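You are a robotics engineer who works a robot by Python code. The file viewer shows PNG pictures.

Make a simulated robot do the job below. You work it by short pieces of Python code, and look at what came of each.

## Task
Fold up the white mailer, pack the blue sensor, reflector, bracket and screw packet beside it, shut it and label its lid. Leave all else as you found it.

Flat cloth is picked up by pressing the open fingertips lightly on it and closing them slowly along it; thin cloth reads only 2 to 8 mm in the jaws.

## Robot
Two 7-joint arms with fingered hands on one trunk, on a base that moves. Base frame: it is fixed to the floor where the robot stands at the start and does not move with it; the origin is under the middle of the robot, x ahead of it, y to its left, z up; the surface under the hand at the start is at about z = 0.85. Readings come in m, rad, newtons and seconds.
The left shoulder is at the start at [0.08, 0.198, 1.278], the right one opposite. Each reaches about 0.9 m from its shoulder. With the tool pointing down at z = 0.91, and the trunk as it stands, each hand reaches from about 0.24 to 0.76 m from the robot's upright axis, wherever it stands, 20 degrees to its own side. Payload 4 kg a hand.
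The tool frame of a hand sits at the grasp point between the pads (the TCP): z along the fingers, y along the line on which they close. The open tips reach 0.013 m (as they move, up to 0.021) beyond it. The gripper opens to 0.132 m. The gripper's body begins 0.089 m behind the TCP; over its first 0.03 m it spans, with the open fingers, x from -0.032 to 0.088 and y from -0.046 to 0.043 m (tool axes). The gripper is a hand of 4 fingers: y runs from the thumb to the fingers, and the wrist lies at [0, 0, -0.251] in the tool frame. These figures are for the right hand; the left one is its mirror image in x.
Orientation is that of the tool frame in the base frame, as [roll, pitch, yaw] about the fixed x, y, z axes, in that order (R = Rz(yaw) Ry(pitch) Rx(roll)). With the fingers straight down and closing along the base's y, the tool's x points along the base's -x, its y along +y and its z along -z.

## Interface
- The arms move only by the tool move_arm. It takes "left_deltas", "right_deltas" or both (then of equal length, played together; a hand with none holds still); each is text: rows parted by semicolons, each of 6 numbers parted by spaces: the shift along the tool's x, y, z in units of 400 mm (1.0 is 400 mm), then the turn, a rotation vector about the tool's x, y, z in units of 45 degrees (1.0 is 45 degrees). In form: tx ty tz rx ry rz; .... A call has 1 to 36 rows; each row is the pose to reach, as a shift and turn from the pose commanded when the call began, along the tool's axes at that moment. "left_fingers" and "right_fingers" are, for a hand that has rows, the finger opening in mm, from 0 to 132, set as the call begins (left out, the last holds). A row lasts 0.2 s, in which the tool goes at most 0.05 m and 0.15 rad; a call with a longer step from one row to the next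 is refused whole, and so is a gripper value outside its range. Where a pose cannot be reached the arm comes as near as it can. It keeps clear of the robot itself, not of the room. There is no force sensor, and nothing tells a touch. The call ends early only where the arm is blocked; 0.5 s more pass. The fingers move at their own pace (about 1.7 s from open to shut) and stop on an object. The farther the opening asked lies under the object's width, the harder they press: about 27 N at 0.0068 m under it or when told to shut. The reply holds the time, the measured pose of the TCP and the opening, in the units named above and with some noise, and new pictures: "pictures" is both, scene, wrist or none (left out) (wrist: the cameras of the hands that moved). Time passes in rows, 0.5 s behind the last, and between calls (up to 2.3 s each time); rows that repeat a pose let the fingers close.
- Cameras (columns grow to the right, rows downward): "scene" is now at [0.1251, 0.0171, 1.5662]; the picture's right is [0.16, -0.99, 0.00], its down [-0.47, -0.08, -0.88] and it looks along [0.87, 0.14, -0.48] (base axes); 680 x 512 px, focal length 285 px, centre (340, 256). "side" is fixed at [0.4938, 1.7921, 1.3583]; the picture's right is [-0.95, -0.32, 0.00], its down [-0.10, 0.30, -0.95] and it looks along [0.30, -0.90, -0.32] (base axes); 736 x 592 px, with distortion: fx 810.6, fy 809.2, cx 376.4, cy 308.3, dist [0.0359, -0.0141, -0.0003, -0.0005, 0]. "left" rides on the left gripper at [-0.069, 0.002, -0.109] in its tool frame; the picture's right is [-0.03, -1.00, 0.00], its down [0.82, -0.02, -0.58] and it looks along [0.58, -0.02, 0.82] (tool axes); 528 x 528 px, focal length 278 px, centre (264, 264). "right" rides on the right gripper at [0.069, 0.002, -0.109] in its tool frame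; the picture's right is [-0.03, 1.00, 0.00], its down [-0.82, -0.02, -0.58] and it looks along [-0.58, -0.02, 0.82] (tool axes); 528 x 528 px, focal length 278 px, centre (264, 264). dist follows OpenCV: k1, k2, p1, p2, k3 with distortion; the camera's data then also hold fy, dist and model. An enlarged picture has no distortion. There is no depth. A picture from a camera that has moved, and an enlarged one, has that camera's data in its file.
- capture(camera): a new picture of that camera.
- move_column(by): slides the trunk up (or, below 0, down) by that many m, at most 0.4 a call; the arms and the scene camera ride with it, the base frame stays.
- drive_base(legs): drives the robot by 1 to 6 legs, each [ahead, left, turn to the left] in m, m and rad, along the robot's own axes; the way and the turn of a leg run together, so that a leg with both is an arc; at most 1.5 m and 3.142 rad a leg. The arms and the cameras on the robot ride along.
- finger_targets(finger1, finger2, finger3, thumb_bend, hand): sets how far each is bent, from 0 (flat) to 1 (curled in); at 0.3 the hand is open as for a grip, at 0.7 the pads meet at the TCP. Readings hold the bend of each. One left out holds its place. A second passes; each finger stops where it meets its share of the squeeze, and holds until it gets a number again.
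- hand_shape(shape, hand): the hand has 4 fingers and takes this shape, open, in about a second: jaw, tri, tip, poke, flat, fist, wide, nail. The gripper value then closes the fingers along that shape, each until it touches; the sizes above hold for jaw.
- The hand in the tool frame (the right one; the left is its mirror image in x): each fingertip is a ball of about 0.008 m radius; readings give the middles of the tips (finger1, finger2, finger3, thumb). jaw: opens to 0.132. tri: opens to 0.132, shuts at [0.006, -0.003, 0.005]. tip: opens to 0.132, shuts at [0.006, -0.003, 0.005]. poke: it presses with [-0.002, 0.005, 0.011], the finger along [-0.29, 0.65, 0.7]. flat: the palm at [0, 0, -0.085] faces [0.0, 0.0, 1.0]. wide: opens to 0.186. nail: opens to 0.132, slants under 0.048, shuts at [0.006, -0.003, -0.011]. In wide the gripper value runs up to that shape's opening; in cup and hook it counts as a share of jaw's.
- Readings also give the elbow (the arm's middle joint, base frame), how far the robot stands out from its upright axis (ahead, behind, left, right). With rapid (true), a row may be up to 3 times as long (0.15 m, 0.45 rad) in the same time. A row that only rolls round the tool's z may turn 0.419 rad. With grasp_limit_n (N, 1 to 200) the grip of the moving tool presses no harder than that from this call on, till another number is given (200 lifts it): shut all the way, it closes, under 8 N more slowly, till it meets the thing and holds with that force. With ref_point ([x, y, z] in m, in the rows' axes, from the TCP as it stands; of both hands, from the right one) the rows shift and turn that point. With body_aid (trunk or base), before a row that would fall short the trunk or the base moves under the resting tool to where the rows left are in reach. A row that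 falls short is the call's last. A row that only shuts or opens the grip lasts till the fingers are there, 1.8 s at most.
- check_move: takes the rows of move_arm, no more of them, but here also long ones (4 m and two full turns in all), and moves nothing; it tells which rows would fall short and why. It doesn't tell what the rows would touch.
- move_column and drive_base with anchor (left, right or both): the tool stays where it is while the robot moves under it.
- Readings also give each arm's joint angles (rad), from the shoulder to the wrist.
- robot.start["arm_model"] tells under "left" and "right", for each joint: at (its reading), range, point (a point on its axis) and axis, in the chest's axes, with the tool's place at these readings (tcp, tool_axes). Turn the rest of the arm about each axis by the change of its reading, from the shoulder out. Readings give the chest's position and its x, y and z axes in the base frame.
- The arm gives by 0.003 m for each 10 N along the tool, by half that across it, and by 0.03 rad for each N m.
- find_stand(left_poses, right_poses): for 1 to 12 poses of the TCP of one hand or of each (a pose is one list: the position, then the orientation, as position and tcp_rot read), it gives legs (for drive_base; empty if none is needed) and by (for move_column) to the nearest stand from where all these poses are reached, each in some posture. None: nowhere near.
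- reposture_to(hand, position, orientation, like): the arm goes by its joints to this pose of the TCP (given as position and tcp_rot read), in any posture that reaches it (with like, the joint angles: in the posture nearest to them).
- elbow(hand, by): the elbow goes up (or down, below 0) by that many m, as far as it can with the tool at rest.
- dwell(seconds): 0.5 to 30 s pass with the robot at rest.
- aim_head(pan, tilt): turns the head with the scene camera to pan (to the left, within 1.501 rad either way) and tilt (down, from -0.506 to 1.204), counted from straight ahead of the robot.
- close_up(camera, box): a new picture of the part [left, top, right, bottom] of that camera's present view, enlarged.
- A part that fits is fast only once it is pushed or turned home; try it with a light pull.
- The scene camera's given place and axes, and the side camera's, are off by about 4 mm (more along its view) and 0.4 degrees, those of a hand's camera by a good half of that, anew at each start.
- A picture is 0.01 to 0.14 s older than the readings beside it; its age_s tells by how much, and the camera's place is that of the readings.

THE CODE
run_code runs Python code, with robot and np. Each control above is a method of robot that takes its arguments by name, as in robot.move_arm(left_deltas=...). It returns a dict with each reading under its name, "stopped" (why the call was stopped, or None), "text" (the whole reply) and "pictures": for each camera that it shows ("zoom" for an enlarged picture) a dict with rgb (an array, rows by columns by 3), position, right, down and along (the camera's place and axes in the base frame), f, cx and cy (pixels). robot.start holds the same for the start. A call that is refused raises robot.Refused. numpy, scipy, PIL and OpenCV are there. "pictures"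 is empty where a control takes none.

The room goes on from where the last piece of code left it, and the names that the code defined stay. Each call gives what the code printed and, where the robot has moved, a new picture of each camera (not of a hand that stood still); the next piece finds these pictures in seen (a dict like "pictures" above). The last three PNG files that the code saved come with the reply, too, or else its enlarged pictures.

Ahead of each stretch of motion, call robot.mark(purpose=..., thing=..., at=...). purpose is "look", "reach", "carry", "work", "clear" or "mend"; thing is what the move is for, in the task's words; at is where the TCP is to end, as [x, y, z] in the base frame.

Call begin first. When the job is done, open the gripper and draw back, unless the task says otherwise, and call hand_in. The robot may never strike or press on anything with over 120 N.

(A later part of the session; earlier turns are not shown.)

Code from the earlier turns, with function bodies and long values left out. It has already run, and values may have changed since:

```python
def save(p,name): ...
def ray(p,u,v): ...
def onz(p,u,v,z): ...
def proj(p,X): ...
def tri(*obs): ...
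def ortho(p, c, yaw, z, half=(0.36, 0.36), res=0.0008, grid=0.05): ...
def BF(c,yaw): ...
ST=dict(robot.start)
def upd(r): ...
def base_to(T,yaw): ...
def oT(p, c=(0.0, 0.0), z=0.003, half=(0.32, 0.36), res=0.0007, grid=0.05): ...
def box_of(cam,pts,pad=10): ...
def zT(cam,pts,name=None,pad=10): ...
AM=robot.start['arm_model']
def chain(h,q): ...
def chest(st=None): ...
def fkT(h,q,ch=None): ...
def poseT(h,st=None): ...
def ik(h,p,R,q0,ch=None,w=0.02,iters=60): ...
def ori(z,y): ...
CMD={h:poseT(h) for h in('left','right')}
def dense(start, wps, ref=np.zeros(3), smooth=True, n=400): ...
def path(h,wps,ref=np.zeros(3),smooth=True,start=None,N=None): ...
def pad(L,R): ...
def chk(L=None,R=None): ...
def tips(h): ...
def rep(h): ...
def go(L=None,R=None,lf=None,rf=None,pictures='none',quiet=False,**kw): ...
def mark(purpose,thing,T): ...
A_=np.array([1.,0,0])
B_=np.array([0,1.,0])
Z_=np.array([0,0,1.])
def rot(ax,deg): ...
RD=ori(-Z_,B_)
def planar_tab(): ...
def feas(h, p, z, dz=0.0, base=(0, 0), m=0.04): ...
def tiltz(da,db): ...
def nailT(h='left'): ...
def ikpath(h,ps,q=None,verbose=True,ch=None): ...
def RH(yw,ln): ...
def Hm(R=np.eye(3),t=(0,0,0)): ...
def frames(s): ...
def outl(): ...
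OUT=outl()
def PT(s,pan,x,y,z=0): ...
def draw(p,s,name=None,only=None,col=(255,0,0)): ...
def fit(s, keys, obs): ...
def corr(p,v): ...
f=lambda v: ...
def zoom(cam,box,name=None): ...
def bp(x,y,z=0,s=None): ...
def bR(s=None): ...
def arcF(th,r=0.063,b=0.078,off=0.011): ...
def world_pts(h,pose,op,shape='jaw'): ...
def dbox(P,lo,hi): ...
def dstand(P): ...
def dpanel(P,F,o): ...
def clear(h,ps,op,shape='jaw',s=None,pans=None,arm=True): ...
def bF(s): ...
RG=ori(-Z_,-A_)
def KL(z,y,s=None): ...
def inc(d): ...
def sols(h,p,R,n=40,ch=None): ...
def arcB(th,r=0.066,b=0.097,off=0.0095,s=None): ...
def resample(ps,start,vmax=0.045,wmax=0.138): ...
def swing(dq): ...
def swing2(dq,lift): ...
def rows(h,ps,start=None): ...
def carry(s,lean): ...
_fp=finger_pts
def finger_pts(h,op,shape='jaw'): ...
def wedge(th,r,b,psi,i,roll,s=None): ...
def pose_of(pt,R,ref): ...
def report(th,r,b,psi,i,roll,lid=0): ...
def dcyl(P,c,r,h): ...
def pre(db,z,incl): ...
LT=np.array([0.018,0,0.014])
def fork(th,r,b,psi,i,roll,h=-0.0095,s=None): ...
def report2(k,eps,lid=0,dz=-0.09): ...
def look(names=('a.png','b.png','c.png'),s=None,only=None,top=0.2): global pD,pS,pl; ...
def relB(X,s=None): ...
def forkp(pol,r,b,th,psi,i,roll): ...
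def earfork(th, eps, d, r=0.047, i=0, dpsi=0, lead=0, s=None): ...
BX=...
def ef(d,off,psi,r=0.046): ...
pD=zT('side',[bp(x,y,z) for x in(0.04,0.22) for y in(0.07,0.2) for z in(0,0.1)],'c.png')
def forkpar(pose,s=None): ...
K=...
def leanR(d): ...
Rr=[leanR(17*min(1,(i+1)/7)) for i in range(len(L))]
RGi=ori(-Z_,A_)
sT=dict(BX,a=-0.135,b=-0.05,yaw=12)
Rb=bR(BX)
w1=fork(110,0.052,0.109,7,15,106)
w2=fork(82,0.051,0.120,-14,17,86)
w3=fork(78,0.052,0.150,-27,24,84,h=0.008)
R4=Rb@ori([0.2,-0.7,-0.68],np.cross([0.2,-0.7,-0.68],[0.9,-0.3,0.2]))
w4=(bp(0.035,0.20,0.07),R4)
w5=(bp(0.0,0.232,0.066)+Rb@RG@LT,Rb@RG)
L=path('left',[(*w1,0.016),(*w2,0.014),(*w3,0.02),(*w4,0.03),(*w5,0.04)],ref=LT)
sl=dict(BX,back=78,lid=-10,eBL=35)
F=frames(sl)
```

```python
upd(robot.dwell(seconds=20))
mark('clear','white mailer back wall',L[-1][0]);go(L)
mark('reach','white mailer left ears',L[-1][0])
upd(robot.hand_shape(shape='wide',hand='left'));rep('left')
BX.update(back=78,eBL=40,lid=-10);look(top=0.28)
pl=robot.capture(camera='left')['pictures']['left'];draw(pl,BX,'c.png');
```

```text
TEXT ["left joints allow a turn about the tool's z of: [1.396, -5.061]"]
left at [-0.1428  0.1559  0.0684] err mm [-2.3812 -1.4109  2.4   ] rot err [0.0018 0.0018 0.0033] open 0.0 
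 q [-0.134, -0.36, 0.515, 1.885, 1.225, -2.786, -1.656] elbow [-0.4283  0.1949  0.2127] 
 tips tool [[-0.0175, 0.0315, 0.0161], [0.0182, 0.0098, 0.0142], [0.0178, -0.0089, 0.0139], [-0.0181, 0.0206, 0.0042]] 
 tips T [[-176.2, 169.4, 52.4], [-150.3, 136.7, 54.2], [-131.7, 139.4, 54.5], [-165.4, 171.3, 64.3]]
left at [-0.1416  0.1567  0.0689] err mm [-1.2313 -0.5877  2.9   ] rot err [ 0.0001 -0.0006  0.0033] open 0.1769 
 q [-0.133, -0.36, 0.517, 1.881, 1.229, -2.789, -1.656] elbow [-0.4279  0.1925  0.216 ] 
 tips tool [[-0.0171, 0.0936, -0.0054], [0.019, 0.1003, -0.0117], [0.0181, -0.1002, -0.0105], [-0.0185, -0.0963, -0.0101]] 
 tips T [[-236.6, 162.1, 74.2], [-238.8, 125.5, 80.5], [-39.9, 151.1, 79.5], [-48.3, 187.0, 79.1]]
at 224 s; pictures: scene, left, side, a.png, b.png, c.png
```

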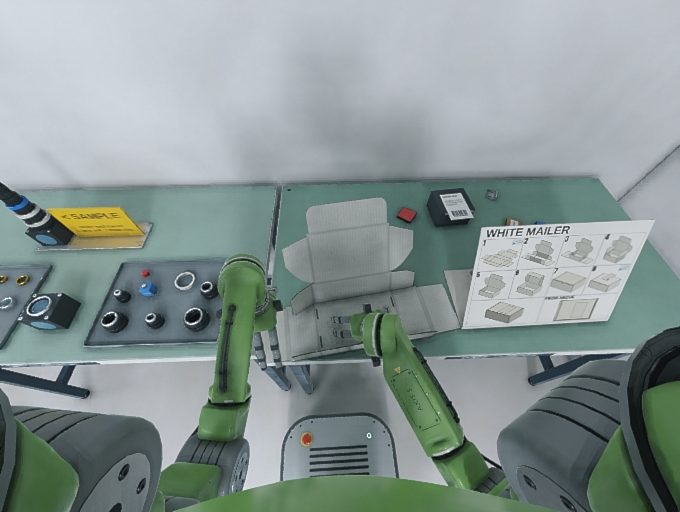

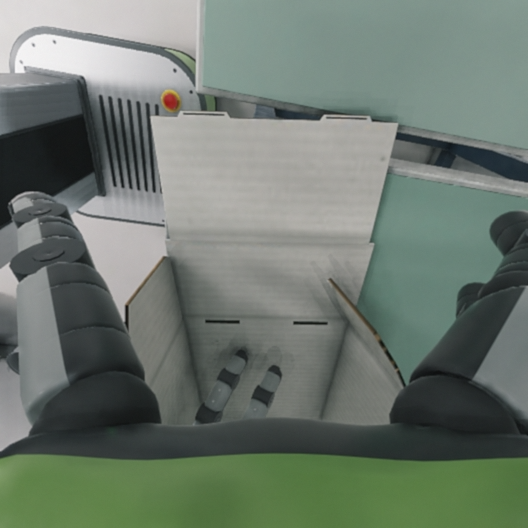

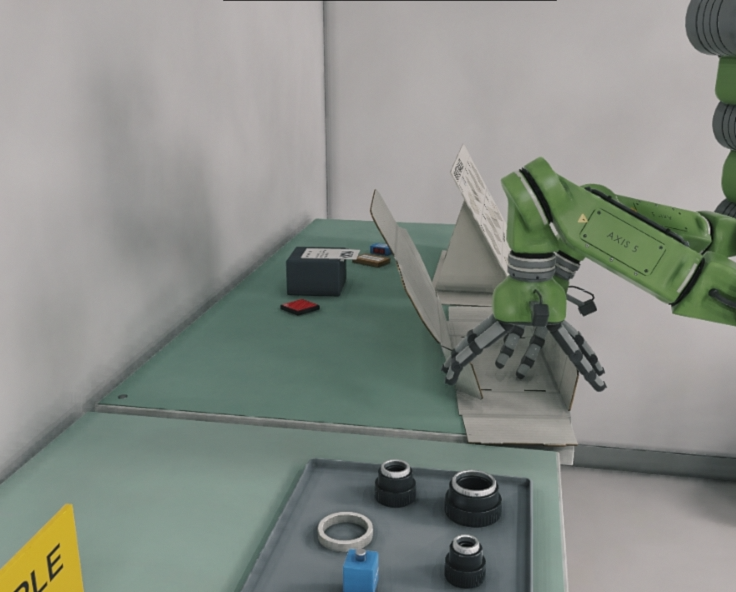

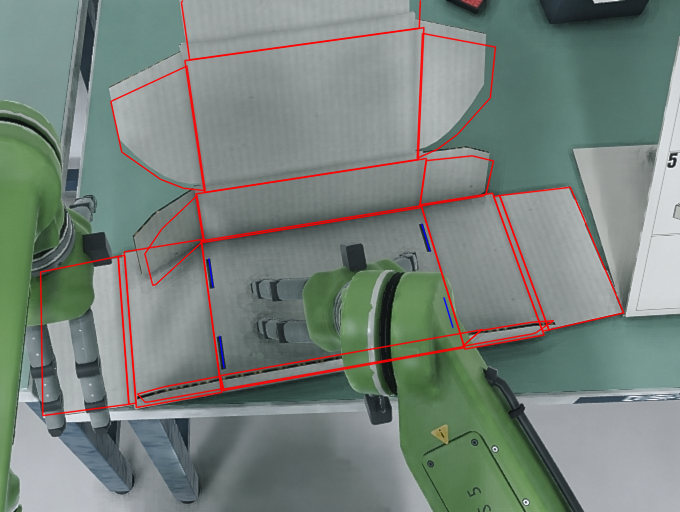

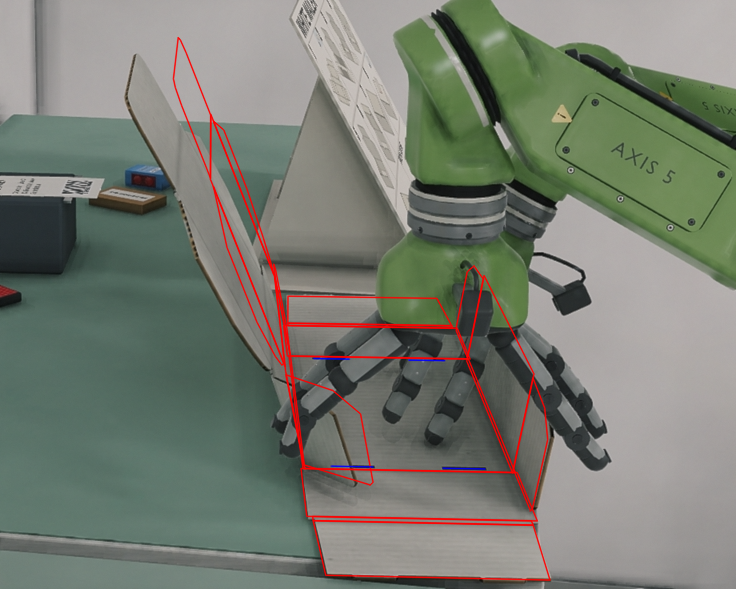

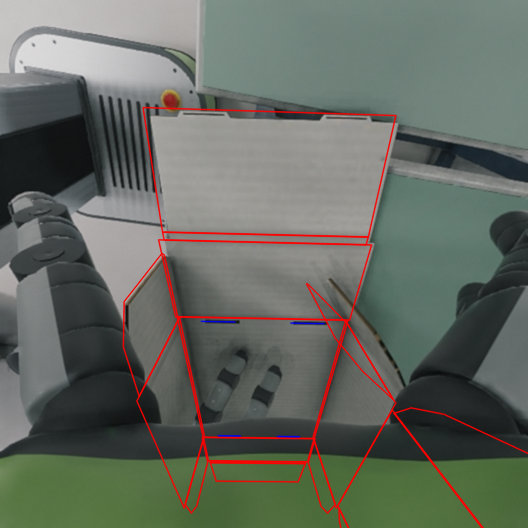

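```python
pS=zT('scene',[bp(x,y,z) for x in(-0.12,0.2) for y in(-0.29,0.29) for z in(0,)]+[bp(0.1,0,0.28)],'a.png')
pl=robot.capture(camera='left')['pictures']['left'];save(pl,'b.png');save(pD,'c.png')
upd(robot.dwell(seconds=0.5)) if False else None
```

```text
at 224 s; pictures: a.png, b.png, c.png
```

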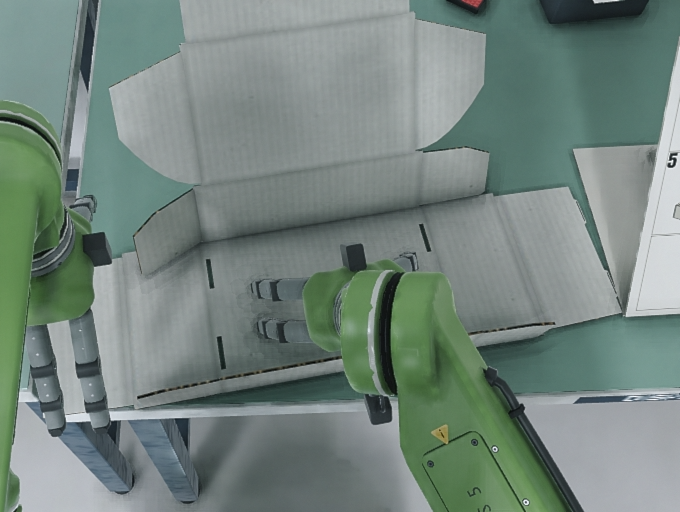

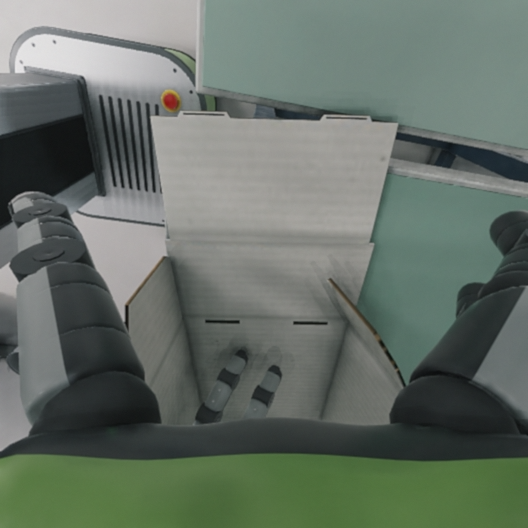

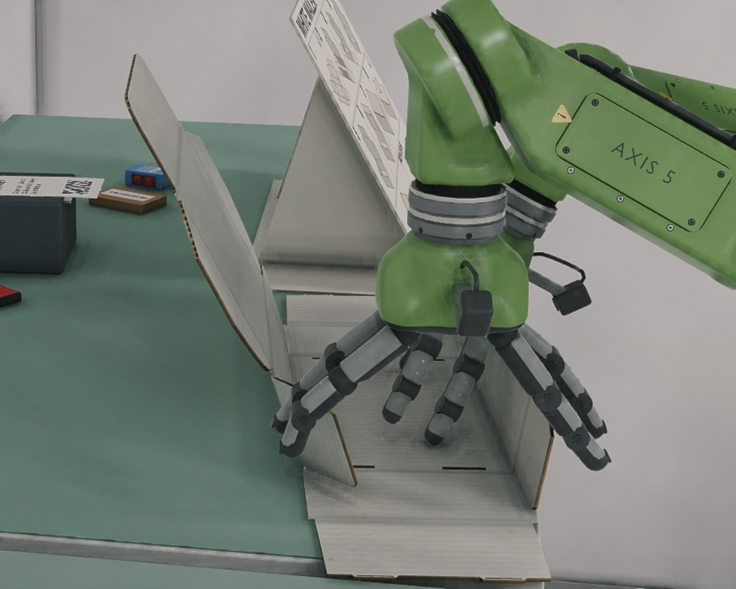

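```python
obs=[(pS,208,260,'base',0.056,0.1118),(pS,212,288,'base',0.025,0.1118),(pS,219,337,'base',-0.025,0.1118),(pS,223,369,'base',-0.056,0.1118),(pS,421,224,'base',0.056,-0.1118),(pS,429,252,'base',0.025,-0.1118),
(pS,621,314,'iR',0.078,-0.0705),(pS,568,186,'iR',0.078,0.0705),(pS,109,88,'fL',0.07,-0.118),(pS,486,34,'fR',0.07,0.118),(pS,490,152,'eBR',0.0723,0.058),(pS,471,148,'eBR',0.048,0.071),(pS,134,236,'eBL',0.0723,-0.058,0),(pS,141,274,'eBL',0.0723,-0.006),
(pS,138,397,'eFL',0.0723,0.058,0),(pS,555,323,'eFR',0.0723,-0.058,0),(pl,152,116,'iL',0.078,0.0705),(pl,397,123,'iL',0.078,-0.0705),(pl,127,305,'eFL',0.0723,0.058,0),(pl,166,257,'eFL',0.0723,0.006,0),(pl,330,280,'eBL',0.0723,-0.006,0),(pl,381,341,'eBL',0.0723,-0.058,0),
(pD,554,430,'eFL',0.0723,0.058,0),(pD,537,508,'eFL',0.0723,0.006,0),(pD,355,484,'eBL',0.0723,-0.006,0),(pD,333,413,'eBL',0.0723,-0.058,0),(pD,550,579,'iL',0.078,0.0705),(pD,327,573,'iL',0.078,-0.0705),(pD,273,378,'back',0.0777,0.115,0)]
s=fit(BX,['a','b','yaw','back','lid','eBL','front','eFL'],obs);BX.update(s)
zT('side',[tips('left')[3]+[0.02,0,-0.02],tips('left')[0]+[-0.02,0,0.1]],'a.png');
for n in('eFL','eFR','eBL','eBR'):
    sg=np.sign(OUT[n][3][1]);print(n,[relB(PT(BX,n,d,sg*h,-0.0015)).round(4).tolist() for d,h in((0.048,0.071),(0.06,0.0645),(0.0723,0.058))])
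```

```text
{'a': -0.1123, 'b': -0.0739, 'yaw': 6.9474, 'back': 69.1735, 'lid': -5.8435, 'eBL': 30.1431, 'front': 81.4276, 'eFL': 1.2974} res mm [2.6 2.1 2.2 2.4 1.4 2.2 3.9 3.  2.2 1.1 2.3 2.4 2.2 3.4 1.7 0.3 7.9 4.6 4.  4.2 3.1 8.4 7.  3.7 1.5 3.2 0.4 1.3 5. ]
eFL [[-0.0876, 0.163, 0.0716], [-0.0864, 0.175, 0.0653], [-0.0851, 0.1873, 0.0589]]
eFR [[-0.0887, -0.163, 0.0715], [-0.0877, -0.175, 0.0651], [-0.0867, -0.1873, 0.0586]]
eBL [[0.0805, 0.1573, 0.076], [0.0726, 0.1676, 0.072], [0.0645, 0.1783, 0.0682]]
eBR [[0.1032, -0.163, 0.0673], [0.1009, -0.175, 0.0613], [0.0986, -0.1873, 0.0552]]
at 224 s; pictures: a.png
```

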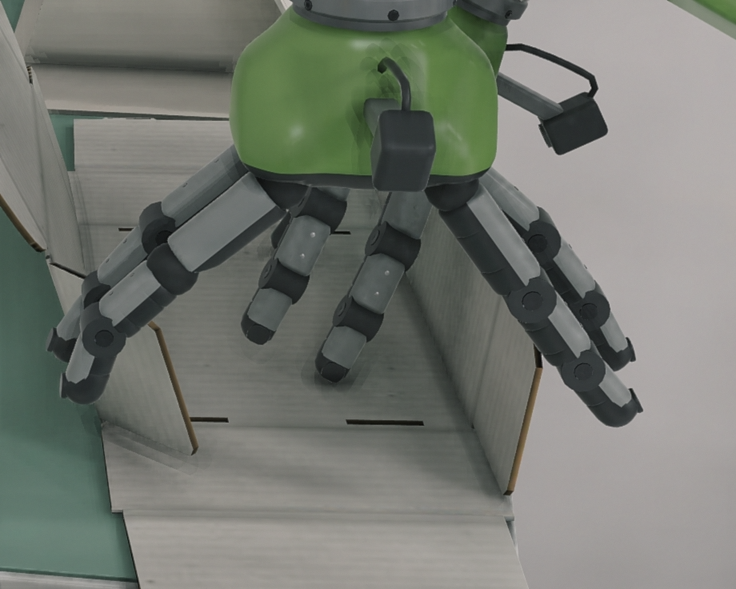

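```python
_fp0=_fp
def _fpw(h,op):
    S=_fp0(h,0.132).copy();k=(op-0.132)/0.054
    root=np.array([0.029,-0.088]);n=0
    P0=[root,np.array([0.0592,-0.0481]),np.array([0.0727,-0.019]),np.array([0.074,0.005])]
    P1=[root,np.array([0.0665,-0.055]),np.array([0.0895,-0.034]),np.array([0.101,-0.013])]
    P=[a+(b-a)*k for a,b in zip(P0,P1)]
    for p,q,m in((P[0],P[1],5),(P[1],P[2],4),(P[2],P[3],3)):
        for t in np.linspace(0,1,m+1)[1:]:
            c=p+(q-p)*t
            for sx in(1,-1):
                for sy in(1,-1):S[n,:3]=(sx*0.018,sy*c[0],c[1]);n+=1
    return S
def _fp(h,op,shape='jaw'):return _fpw(h,op) if op>0.1325 else _fp0(h,op,shape)
Rb=bR(BX)
L=path('left',[(bp(-0.009,0.179,0.050),Rb@RG,0.018)])
clear('left',L,0.186,s=BX,pans=['eFL','eBL','fL','oL','front','back'])
if 'every row' in chk(L):
    mark('reach','white mailer left ears',L[-1][0]);go(L,quiet=True)
    mark('work','white mailer left ears',L[-1][0])
    L2=path('left',[(bp(-0.005,0.177,0.048),Rb@RG,0.018)],N=4);go(L2,lf=104)
    look(s=dict(BX,eFL=24,eBL=48,front=86,back=73),top=0.28)
    pl=robot.capture(camera='left')['pictures']['left'];save(pl,'c.png');
```

```text
left ik err 0.0001 {'eFL': '7@3', 'eBL': '-4@3', 'fL': '29@3'}
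4 rows: every row is in reach
left fingertips at the last pose, as now bent (base frame): [[0.535, 0.724, 0.908], [0.541, 0.688, 0.913], [0.735, 0.745, 0.914], [0.722, 0.779, 0.915]]
TEXT ["left joints allow a turn about the tool's z of: [1.396, -5.061]"]
TEXT ["left joints allow a turn about the tool's z of: [1.396, -5.061]"]
left at [-0.1392  0.1003  0.0495] err mm [-0.4948 -0.8825  1.5   ] rot err [ 0.0001 -0.0006  0.0045] open 0.1504 
 q [-0.312, -0.347, 0.543, 1.766, 1.044, -2.576, -1.66] elbow [-0.4199  0.1907  0.2173] 
 tips tool [[-0.0181, 0.064, 0.0051], [0.018, 0.0898, -0.0054], [0.0175, -0.1013, -0.0121], [-0.018, -0.0701, 0.0055]] 
 tips T [[-205.0, 110.2, 44.4], [-226.0, 71.2, 54.8], [-36.5, 95.6, 61.7], [-71.9, 126.9, 44.0]]
at 229 s; pictures: scene, left, side, a.png, b.png, c.png
```

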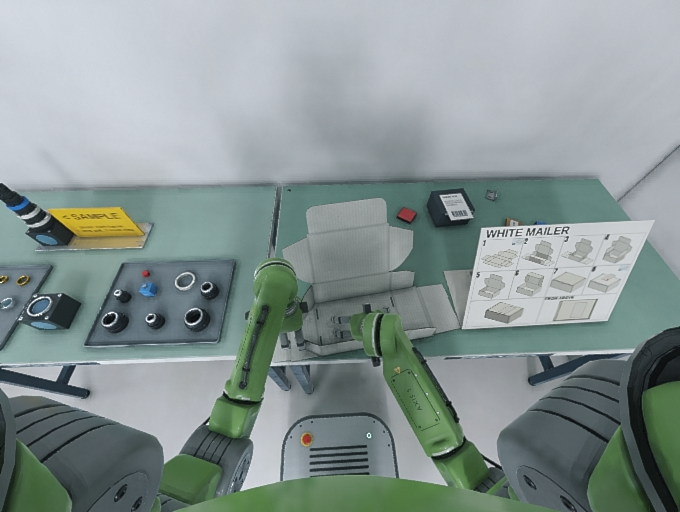

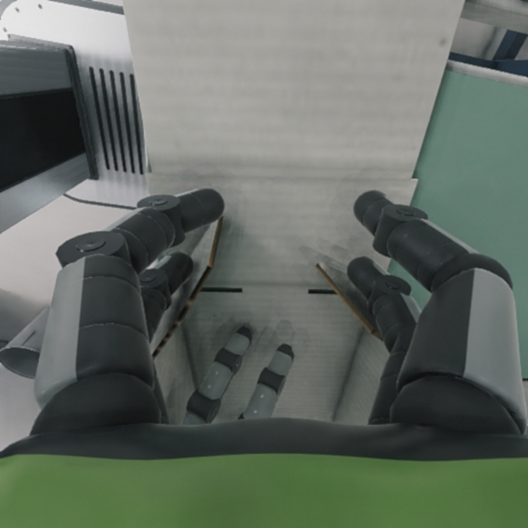

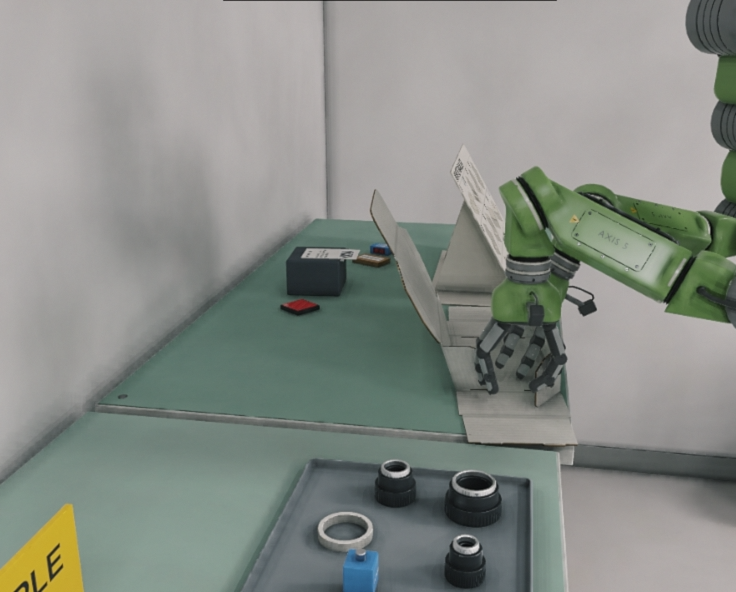

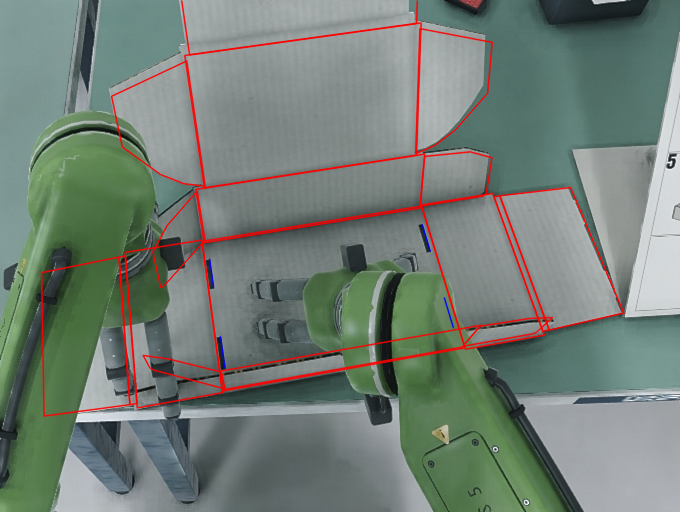

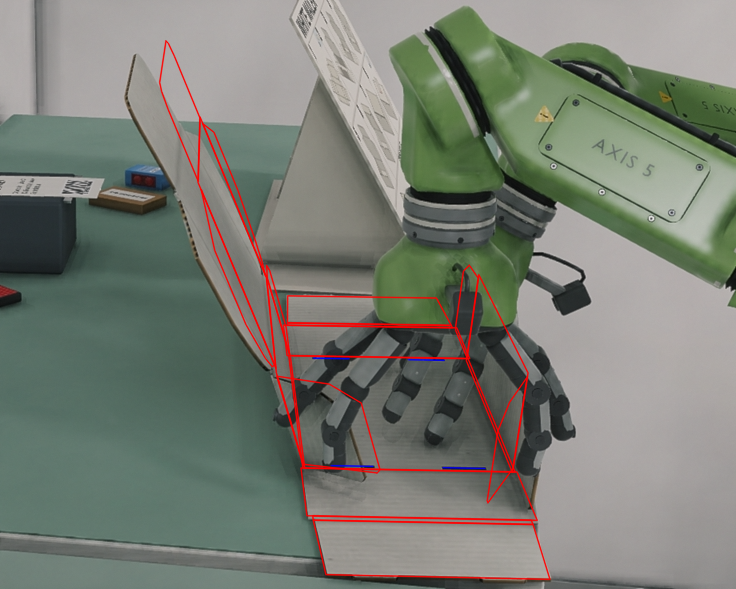

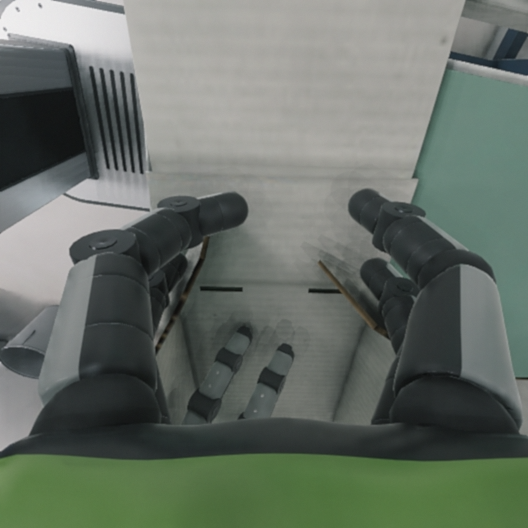

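```python
r=robot.capture(camera='left');print([k for k in r]);
if 'left_fingertips' in r: upd(r);rep('left');print(relB(tips('left')))
print(r['text'][:1500])
pl=r['pictures']['left'];save(pl,'a.png')
zT('side',[bp(x,y,z) for x in(-0.12,0.12) for y in(0.1,0.2) for z in(0,0.13)],'b.png');zT('scene',[bp(x,y,z) for x in(-0.12,0.12) for y in(0.08,0.22) for z in(0,0.1)],'c.png');
```

```text
['stopped', 'text', 'taken', 'pictures']
taken
at 230 s; pictures: a.png, b.png, c.png
```

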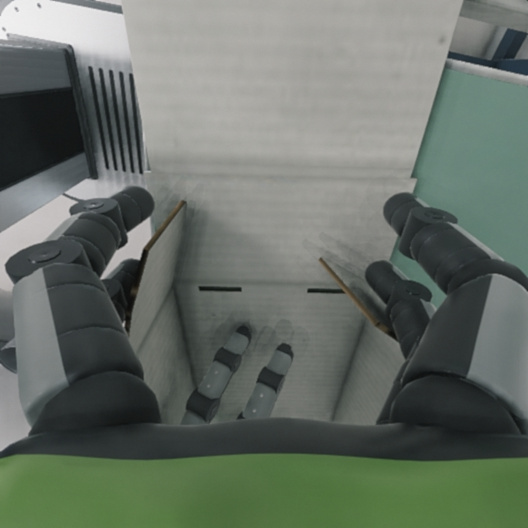

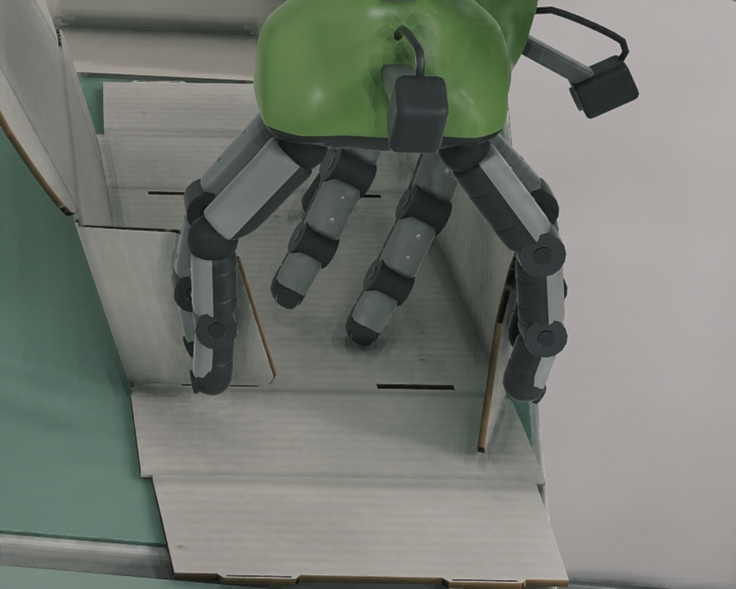

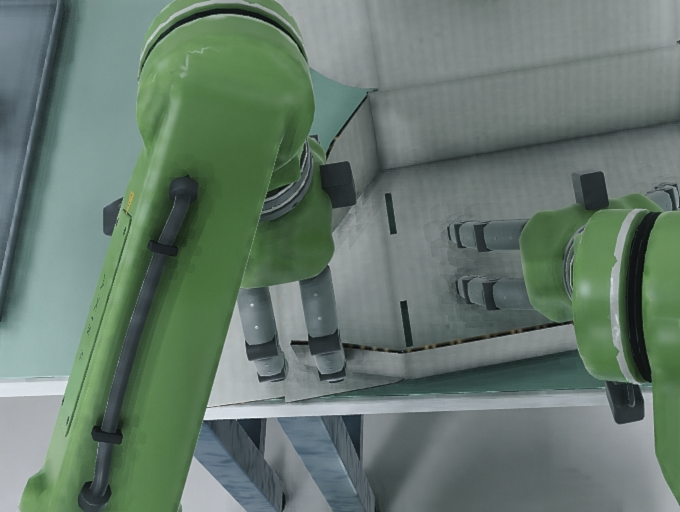

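```python
z3=zT('scene',[bp(x,y,z) for x in(-0.11,0.13) for y in(-0.08,-0.22) for z in(0,0.1)],'a.png')
```

```text
at 230 s; pictures: a.png
```

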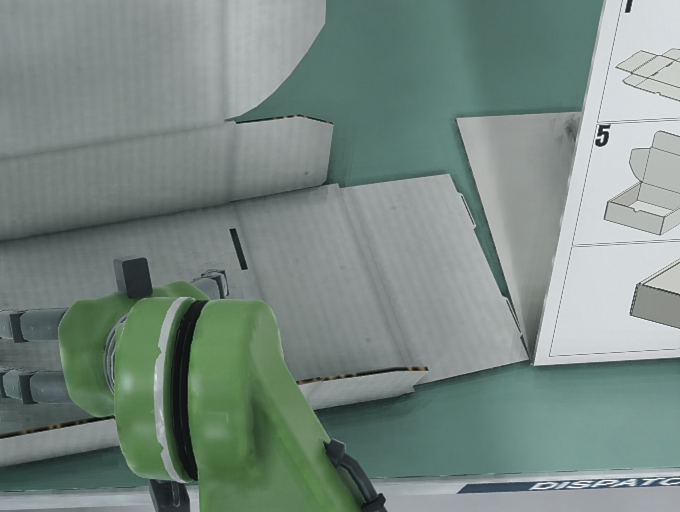

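```python
obs=[(z3,232,229,'base',0.056,-0.1118),(z3,244,270,'base',0.025,-0.1118),(z3,528,361,'iR',0.078,-0.0705),(z3,448,174,'iR',0.078,0.0705),(z3,333,124,'eBR',0.0723,0.058,0),(z3,301,115,'eBR',0.048,0.071,0),(z3,236,122,'eBR',0,0.0745,0),(z3,428,369,'eFR',0.0723,-0.058,0),(z3,396,368,'eFR',0.048,-0.071,0),(z3,324,28,'fR',0.07,0.062)]
s=fit(BX,['a','b','back','front','lid'],obs)
BX.update(back=s['back'],front=s['front'],lid=s['lid'],eFL=17,eBL=45)
for n in('eFR','eBR'):
    sg=np.sign(OUT[n][3][1]);print(n,[relB(PT(s,n,d,sg*h,-0.0015)).round(4).tolist() for d,h in((0.048,0.071),(0.06,0.0645),(0.0723,0.058))])
Rb=bR(BX);p0,R0=CMD['right']
Rm=Rb@rot(Z_,-35)@rot(B_,-12)@RD
Rr=path('right',[(bp(-0.012,-0.02,0.06),Rb@rot(Z_,-5)@rot(B_,-22)@RD,0.035),(bp(-0.012,-0.07,0.098),Rm,0.045),(bp(0.005,-0.182,0.085),Rb@RGi,0.04)],start=(p0+[0,0,0.0],R0))
print(len(Rr));Q=clear('right',Rr,0.186,s=BX);print(Q[-1].round(2));chk(None,Rr)
def h2h(Ls,Rs,ol,orr,sl='jaw',sr='jaw'):
    out=[]
    for i in range(max(len(Ls),len(Rs))):
        Pl,rl=world_pts('left',Ls[min(i,len(Ls)-1)],ol,sl);Pr,rr=world_pts('right',Rs[min(i,len(Rs)-1)],orr,sr)
        out.append((np.linalg.norm(Pl[:,None]-Pr[None],axis=2)-rl[:,None]-rr[None]).min())
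    print('hand to hand',round(min(out)*1000),'@',int(np.argmin(out)))
h2h([CMD['left']],Rr,0.104,0.186)
```

```text
{'a': -0.1129, 'b': -0.0728, 'back': 69.0971, 'front': 86.0087, 'lid': -5.0687} res mm [0.6 1.1 1.9 2.8 0.9 0.6 1.9 1.6 1.8 0.3]
eFR [[-0.0835, -0.1618, 0.0722], [-0.0831, -0.1738, 0.0657], [-0.0826, -0.1861, 0.0593]]
eBR [[0.1029, -0.1618, 0.0673], [0.1005, -0.1738, 0.0612], [0.0982, -0.1861, 0.0551]]
13
right ik err 0.0002 {'front': '15@2', 'back': '27@10', 'lid': '16@9', 'eFR': '14@2', 'eBR': '22@12', 'fR': '8@11'}
[ 0.15 -0.18  0.57  1.66  1.86  2.84  1.6   0.  ]
13 rows: every row is in reach
right fingertips at the last pose, as now bent (base frame): [[0.811, 0.429, 0.931], [0.822, 0.394, 0.931], [0.68, 0.352, 0.931], [0.668, 0.387, 0.931]]
hand to hand 66 @ 0
at 230 s; pictures: scene, left, side
```

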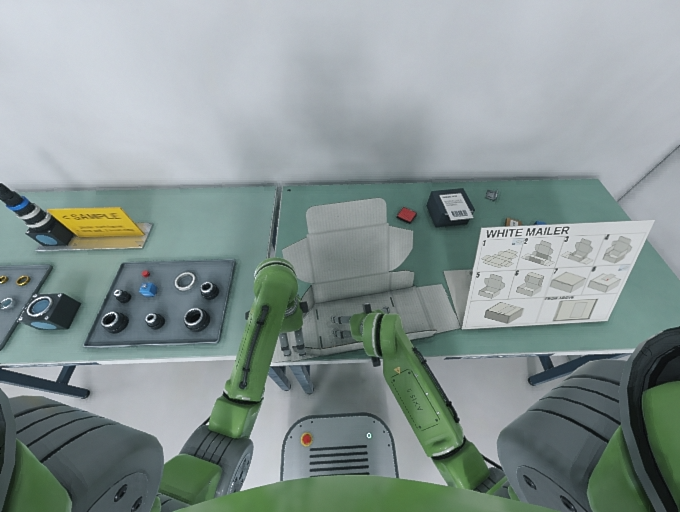

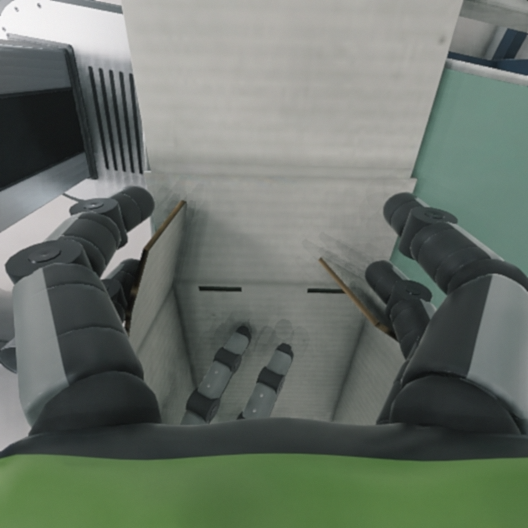

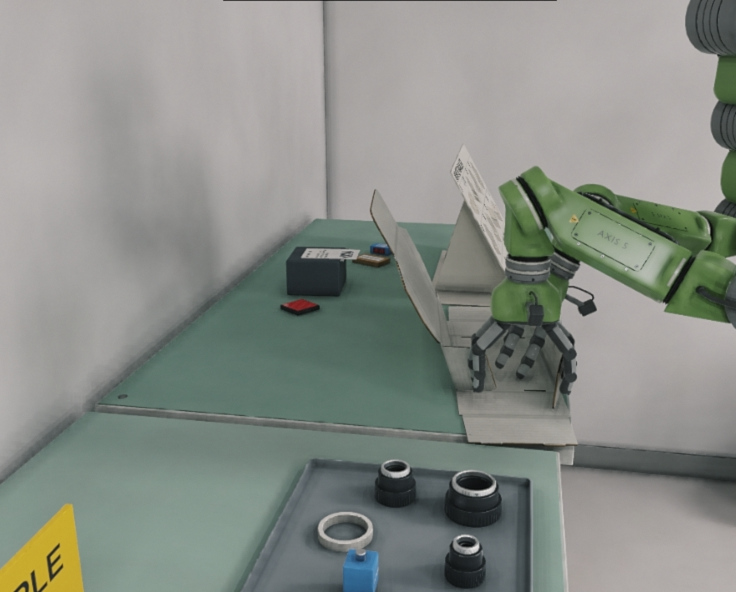

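```python
Rr=path('right',[(bp(-0.012,-0.02,0.06),Rb@rot(Z_,-5)@rot(B_,-22)@RD,0.035),(bp(-0.008,-0.075,0.105),Rm,0.045),(bp(0.0075,-0.188,0.086),Rb@rot(B_,-2)@RGi,0.04)])
Q=clear('right',Rr,0.132,s=BX)
if 'every row' in chk(None,Rr):
    mark('reach','white mailer right ears',Rr[-1][0]);go(None,Rr,quiet=True)
    upd(robot.hand_shape(shape='wide',hand='right'));rep('right');rep('left')
    print(relB(tips('right')),relB(tips('left')))
    look(top=0.28)
    pr=robot.capture(camera='right')['pictures']['right'];draw(pr,BX,'c.png');
```

```text
right ik err 0.0002 {'table': '26@0', 'base': '23@0', 'front': '18@4', 'eFR': '7@11', 'eBR': '17@12', 'fR': '27@11'}
13 rows: every row is in reach
right fingertips at the last pose, as now bent (base frame): [[0.816, 0.424, 0.935], [0.826, 0.389, 0.935], [0.684, 0.347, 0.93], [0.673, 0.382, 0.93]]
TEXT ["right joints allow a turn about the tool's z of: [1.396, -4.014]"]
right at [-0.0842 -0.26    0.0883] err mm [-2.0639 -0.3939  2.3   ] rot err [-0.0012  0.0012  0.0019] open 0.1824 
 q [0.178, -0.14, 0.433, 1.803, 1.838, 2.878, 1.529] elbow [-0.3708 -0.213   0.2128] 
 tips tool [[0.0181, 0.1011, -0.0118], [-0.0179, 0.0986, -0.01], [-0.018, -0.1005, -0.0112], [0.018, -0.0997, -0.0143]] 
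 tips T [[13.5, -229.7, 103.5], [15.5, -265.7, 101.6], [-182.0, -290.3, 96.1], [-185.8, -254.5, 99.2]]
left at [-0.1378  0.1007  0.0493] err mm [ 0.8858 -0.5029  1.3   ] rot err [-0.0002  0.0016  0.0045] open 0.1037 
 q [-0.314, -0.349, 0.545, 1.768, 1.045, -2.576, -1.658] elbow [-0.4216  0.1908  0.2176] 
 tips tool [[-0.018, 0.0597, 0.0048], [0.0178, 0.06, 0.0056], [0.0182, -0.0597, 0.0045], [-0.0178, -0.0606, 0.0049]] 
 tips T [[-199.3, 111.0, 44.6], [-195.1, 75.5, 43.8], [-76.3, 90.1, 44.7], [-79.9, 125.9, 44.3]]
[[ 0.106  -0.1698  0.1035]
 [ 0.1036 -0.2058  0.1016]
 [-0.0954 -0.2063  0.0961]
 [-0.0948 -0.1703  0.0992]] [[-0.064   0.1941  0.0446]
 [-0.0641  0.1583  0.0438]
 [ 0.0556  0.1585  0.0447]
 [ 0.0563  0.1945  0.0443]]
at 234 s; pictures: scene, right, left, side, a.png, b.png, c.png
```

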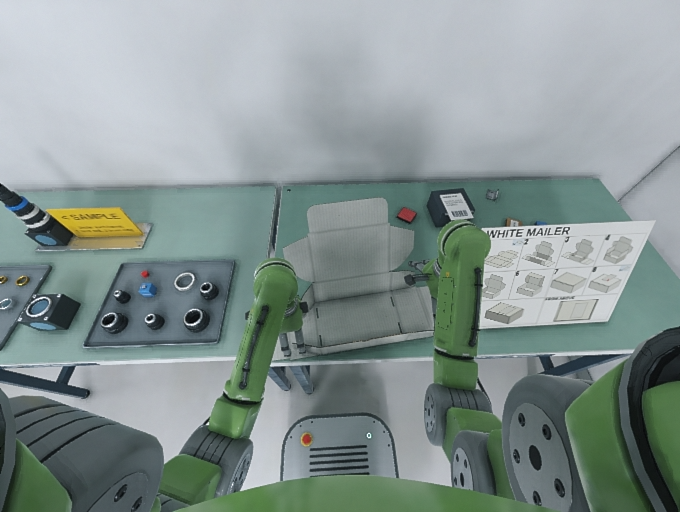

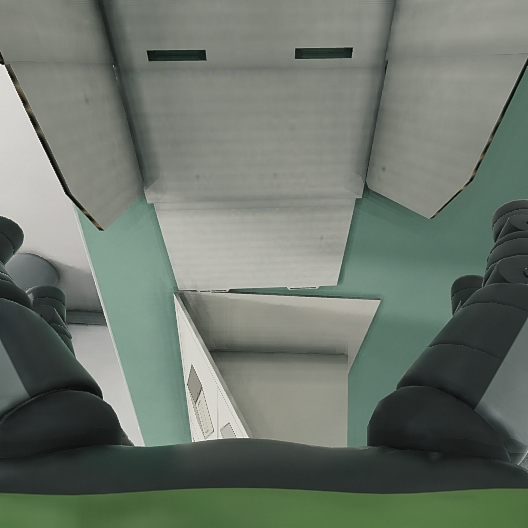

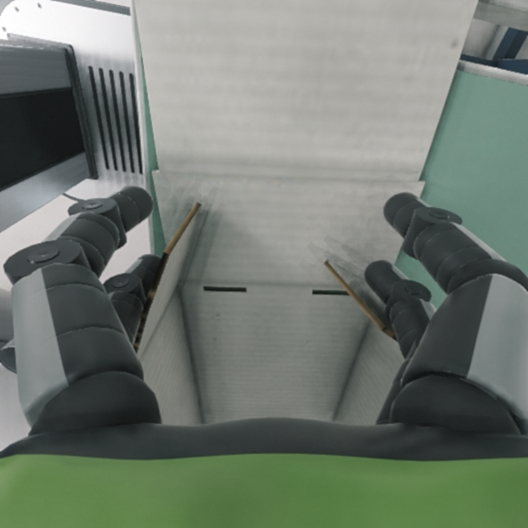

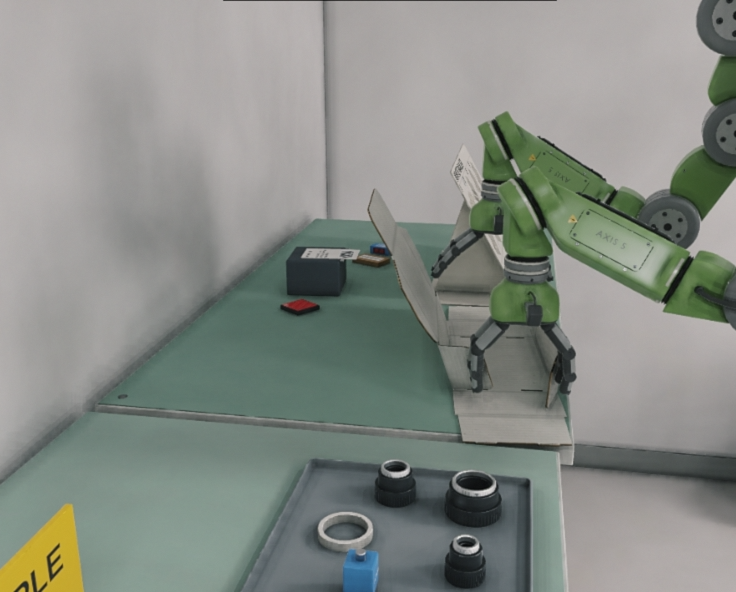

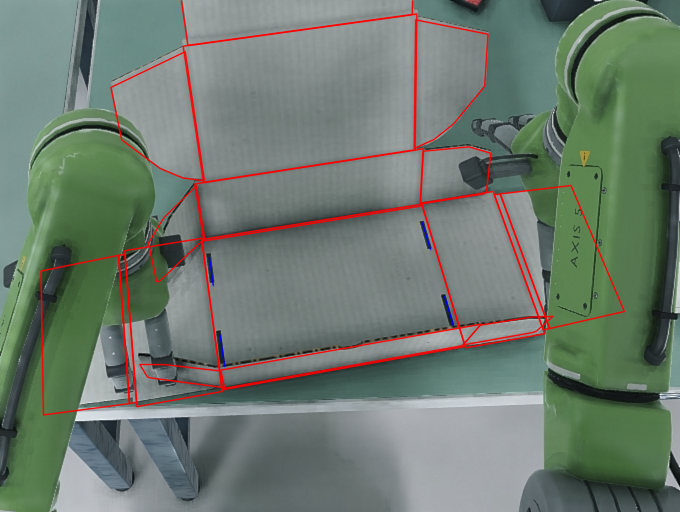

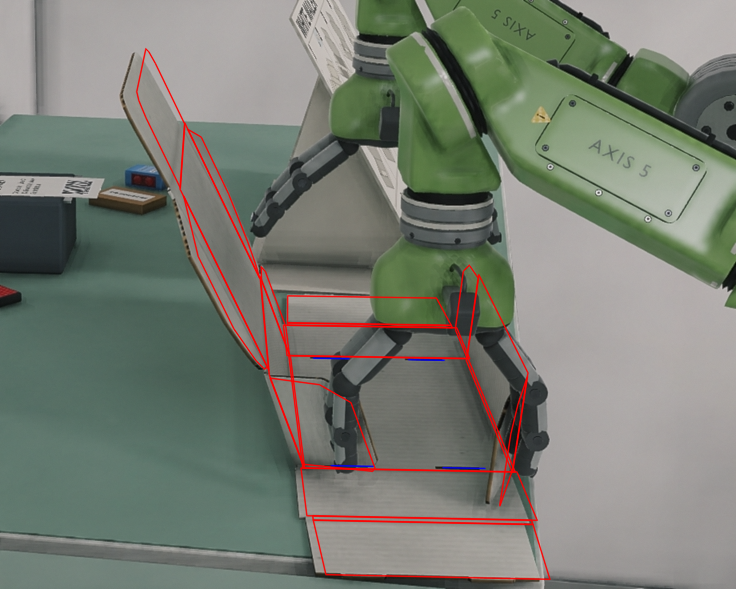

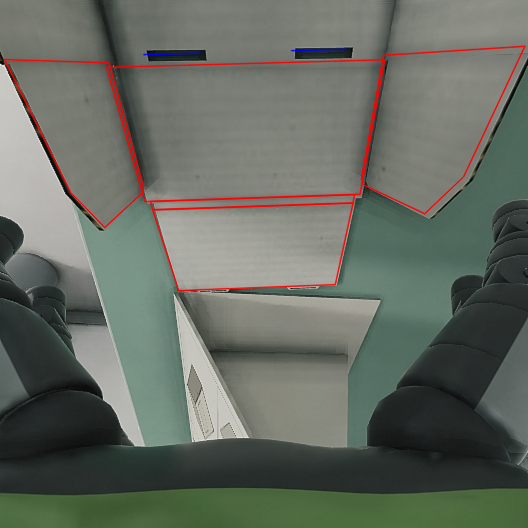

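```python
obs=[(pr,147,56,'base',-0.056,-0.1118),(pr,206,55,'base',-0.025,-0.1118),(pr,295,54,'base',0.025,-0.1118),(pr,353,53,'base',0.056,-0.1118),(pr,178,290,'iR',0.078,-0.0705),(pr,337,286,'iR',0.078,0.0705),
(pr,102,229,'eFR',0.0723,-0.058,0),(pr,69,195,'eFR',0.048,-0.071,0),(pr,8,65,'eFR',0,-0.0745,0),(pr,433,218,'eBR',0.0723,0.058,0),(pr,472,181,'eBR',0.048,0.071,0),(pr,367,185,'eBR',0.0723,0.005,0),(pr,145,193,'eFR',0.0723,-0.005,0)]
s=fit(BX,['a','b','yaw','back','front'],obs)
for n in('eFR','eBR'):
    sg=np.sign(OUT[n][3][1]);print(n,[relB(PT(s,n,d,sg*h,-0.0015),s).round(4).tolist() for d,h in((0.048,0.071),(0.06,0.0645),(0.0723,0.058))])
print(relB(tips('right'),s),relB(tips('left'),s),relB(CMD['right'][0],s))
pl=robot.capture(camera='left')['pictures']['left']
obs=[(pl,204,289,'base',-0.056,0.1118),(pl,247,290,'base',-0.025,0.1118),(pl,313,293,'base',0.025,0.1118),(pl,153,170,'oL',0.079,0.078),(pl,425,182,'oL',0.079,-0.078),(pl,197,204,'eFL',0.0723,0.006,0),(pl,326,261,'eBL',0.0723,-0.006,0),(pl,165,254,'eFL',0.0723,0.058,0)]
s2=fit(s,['a','b','eFL','eBL'],obs)
```

```text
{'a': -0.1083, 'b': -0.0751, 'yaw': 6.439, 'back': 66.7192, 'front': 84.8246} res mm [1.5 0.7 0.6 1.3 2.1 1.  1.4 0.9 1.9 1.6 0.6 1.5 0.7]
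eFR [[-0.0845, -0.163, 0.0721], [-0.0839, -0.175, 0.0656], [-0.0833, -0.1873, 0.0591]]
eBR [[0.106, -0.163, 0.0661], [0.1035, -0.175, 0.0602], [0.1009, -0.1873, 0.0542]]
[[ 0.1036 -0.1672  0.1035]
 [ 0.1016 -0.2033  0.1016]
 [-0.0974 -0.2055  0.0961]
 [-0.0971 -0.1695  0.0992]] [[-0.0696  0.1952  0.0446]
 [-0.0694  0.1594  0.0438]
 [ 0.0503  0.1606  0.0447]
 [ 0.0507  0.1966  0.0443]] [ 0.0053 -0.1863  0.086 ]
{'a': -0.1044, 'b': -0.0745, 'eFL': 21.8249, 'eBL': 54.9468} res mm [0.9 1.3 0.6 2.8 1.3 1.6 3.1 1.1]
at 234 s; pictures: none, as the robot has not moved
```

```python
BX.update(a=-0.1075,b=-0.075,yaw=6.3,back=s['back'],front=s['front'],eFL=21,eBL=52);Rb=bR(BX)
off=np.array([0.002,0.0005,-0.002])
Rr=path('right',[(bp(0.004,-0.186,0.057,s)+off,Rb@rot(B_,-4)@RGi,0.015),(bp(0.0145,-0.186,0.053,s)+off,Rb@rot(B_,-4)@RGi,0.008),(bp(0.012,-0.184,0.045,s)+off,Rb@rot(B_,-1.5)@RGi,0.006)],smooth=True)
print(len(Rr));clear('right',Rr,0.186,s=s)
if 'every row' in chk(None,Rr):
    mark('reach','white mailer right ears',Rr[-1][0]);go(None,Rr,quiet=True)
    pr=robot.capture(camera='right')['pictures']['right'];save(pr,'a.png');rep('right')
```

```text
5
right ik err 0.0002 {'eFR': '-8@3', 'eBR': '-3@4', 'fR': '17@3'}
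5 rows: every row is in reach
right fingertips at the last pose, as now bent (base frame): [[0.849, 0.435, 0.909], [0.857, 0.4, 0.908], [0.666, 0.346, 0.903], [0.656, 0.381, 0.906]]
TEXT ["right joints allow a turn about the tool's z of: [1.222, -5.061]"]
right at [-0.0758 -0.2573  0.0456] err mm [-2.1035 -1.1297  2.6   ] rot err [ 0.0085 -0.0045  0.0002] open 0.1852 
 q [0.171, -0.051, 0.23, 1.805, 2.128, 2.557, 1.838] elbow [-0.375  -0.2121  0.2064] 
 tips tool [[0.0176, 0.1042, -0.0137], [-0.0185, 0.1029, -0.0131], [-0.018, -0.1005, -0.0112], [0.0193, -0.101, -0.0147]] 
 tips T [[25.3, -228.5, 62.7], [28.0, -264.5, 61.8], [-174.0, -286.3, 53.5], [-178.7, -249.3, 57.3]]
at 236 s; pictures: scene, right, side, a.png
```

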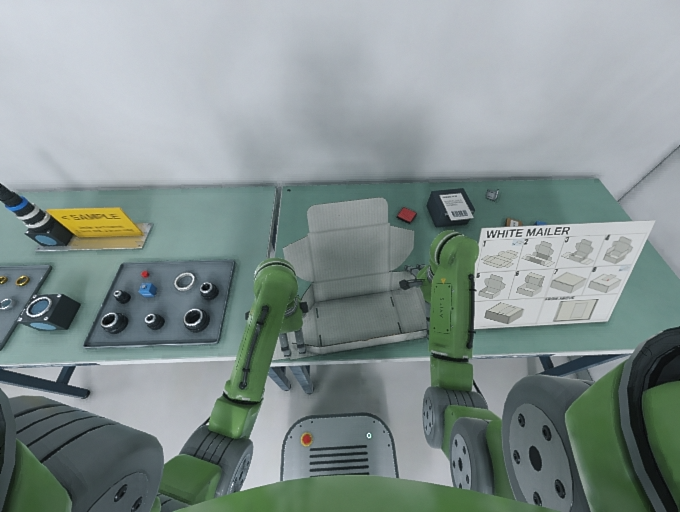

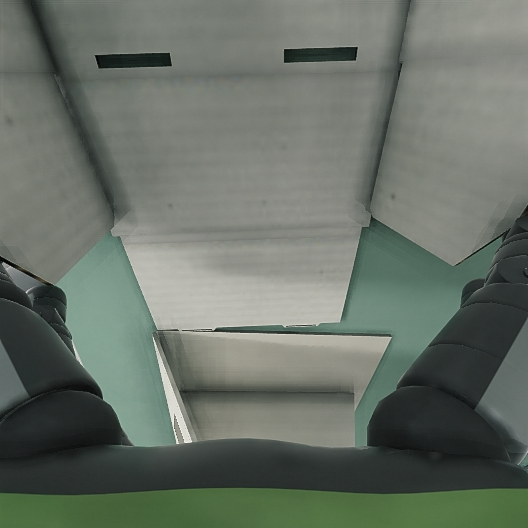

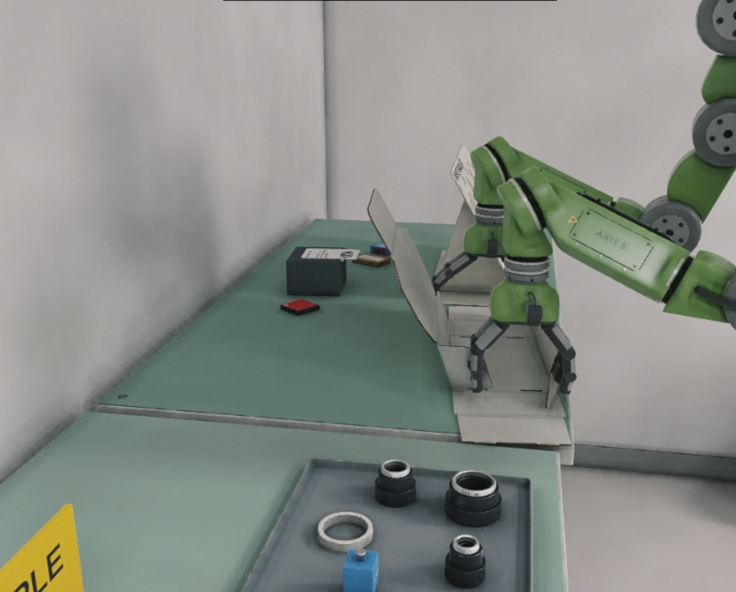

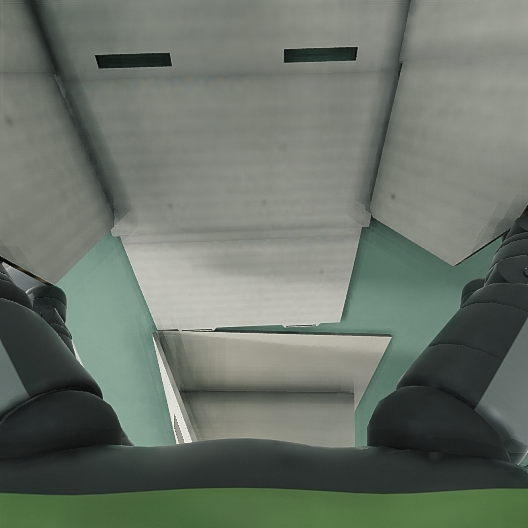

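```python
Rr=path('right',[(bp(0.007,-0.177,0.047)+off,Rb@RGi,0.01)],N=6)
mark('work','white mailer right ears',Rr[-1][0]);go(None,Rr,rf=104)
upd(robot.dwell(seconds=1.5));rep('right');print(relB(tips('right')))
pr=robot.capture(camera='right')['pictures']['right'];save(pr,'c.png');look(s=dict(BX,eFR=20,eBR=30),top=0.28)
```

```text
TEXT ["right joints allow a turn about the tool's z of: [1.222, -5.061]"]
right at [-0.0806 -0.2511  0.0482] err mm [-1.4755 -1.4457  3.2   ] rot err [ 0.0054 -0.003  -0.0018] open 0.1536 
 q [0.147, -0.068, 0.264, 1.794, 2.058, 2.628, 1.799] elbow [-0.3767 -0.2081  0.2103] 
 tips tool [[0.0178, 0.0995, -0.0116], [-0.0182, 0.0568, 0.0059], [-0.0183, -0.0556, 0.0063], [0.0191, -0.095, -0.0107]] 
 tips T [[16.4, -222.7, 60.2], [-22.1, -263.0, 42.4], [-133.9, -275.3, 41.6], [-177.1, -242.4, 58.7]]
right at [-0.0826 -0.2513  0.0464] err mm [-3.5303 -1.6123  1.4   ] rot err [0.0026 0.0039 0.0012] open 0.066 
 q [0.145, -0.066, 0.265, 1.787, 2.051, 2.634, 1.792] elbow [-0.375  -0.207   0.2064] 
 tips tool [[0.0178, 0.0536, 0.007], [-0.0177, 0.0166, 0.0033], [-0.0179, -0.0136, 0.0029], [0.0197, -0.0545, 0.0057]] 
 tips T [[-31.4, -227.6, 39.3], [-64.2, -267.0, 43.0], [-94.2, -270.6, 43.5], [-139.0, -237.7, 41.0]]
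[[ 0.0589 -0.1601  0.0393]
 [ 0.022  -0.1956  0.043 ]
 [-0.0082 -0.1958  0.0435]
 [-0.0492 -0.1583  0.041 ]]
at 240 s; pictures: scene, right, side, c.png, a.png, b.png
```

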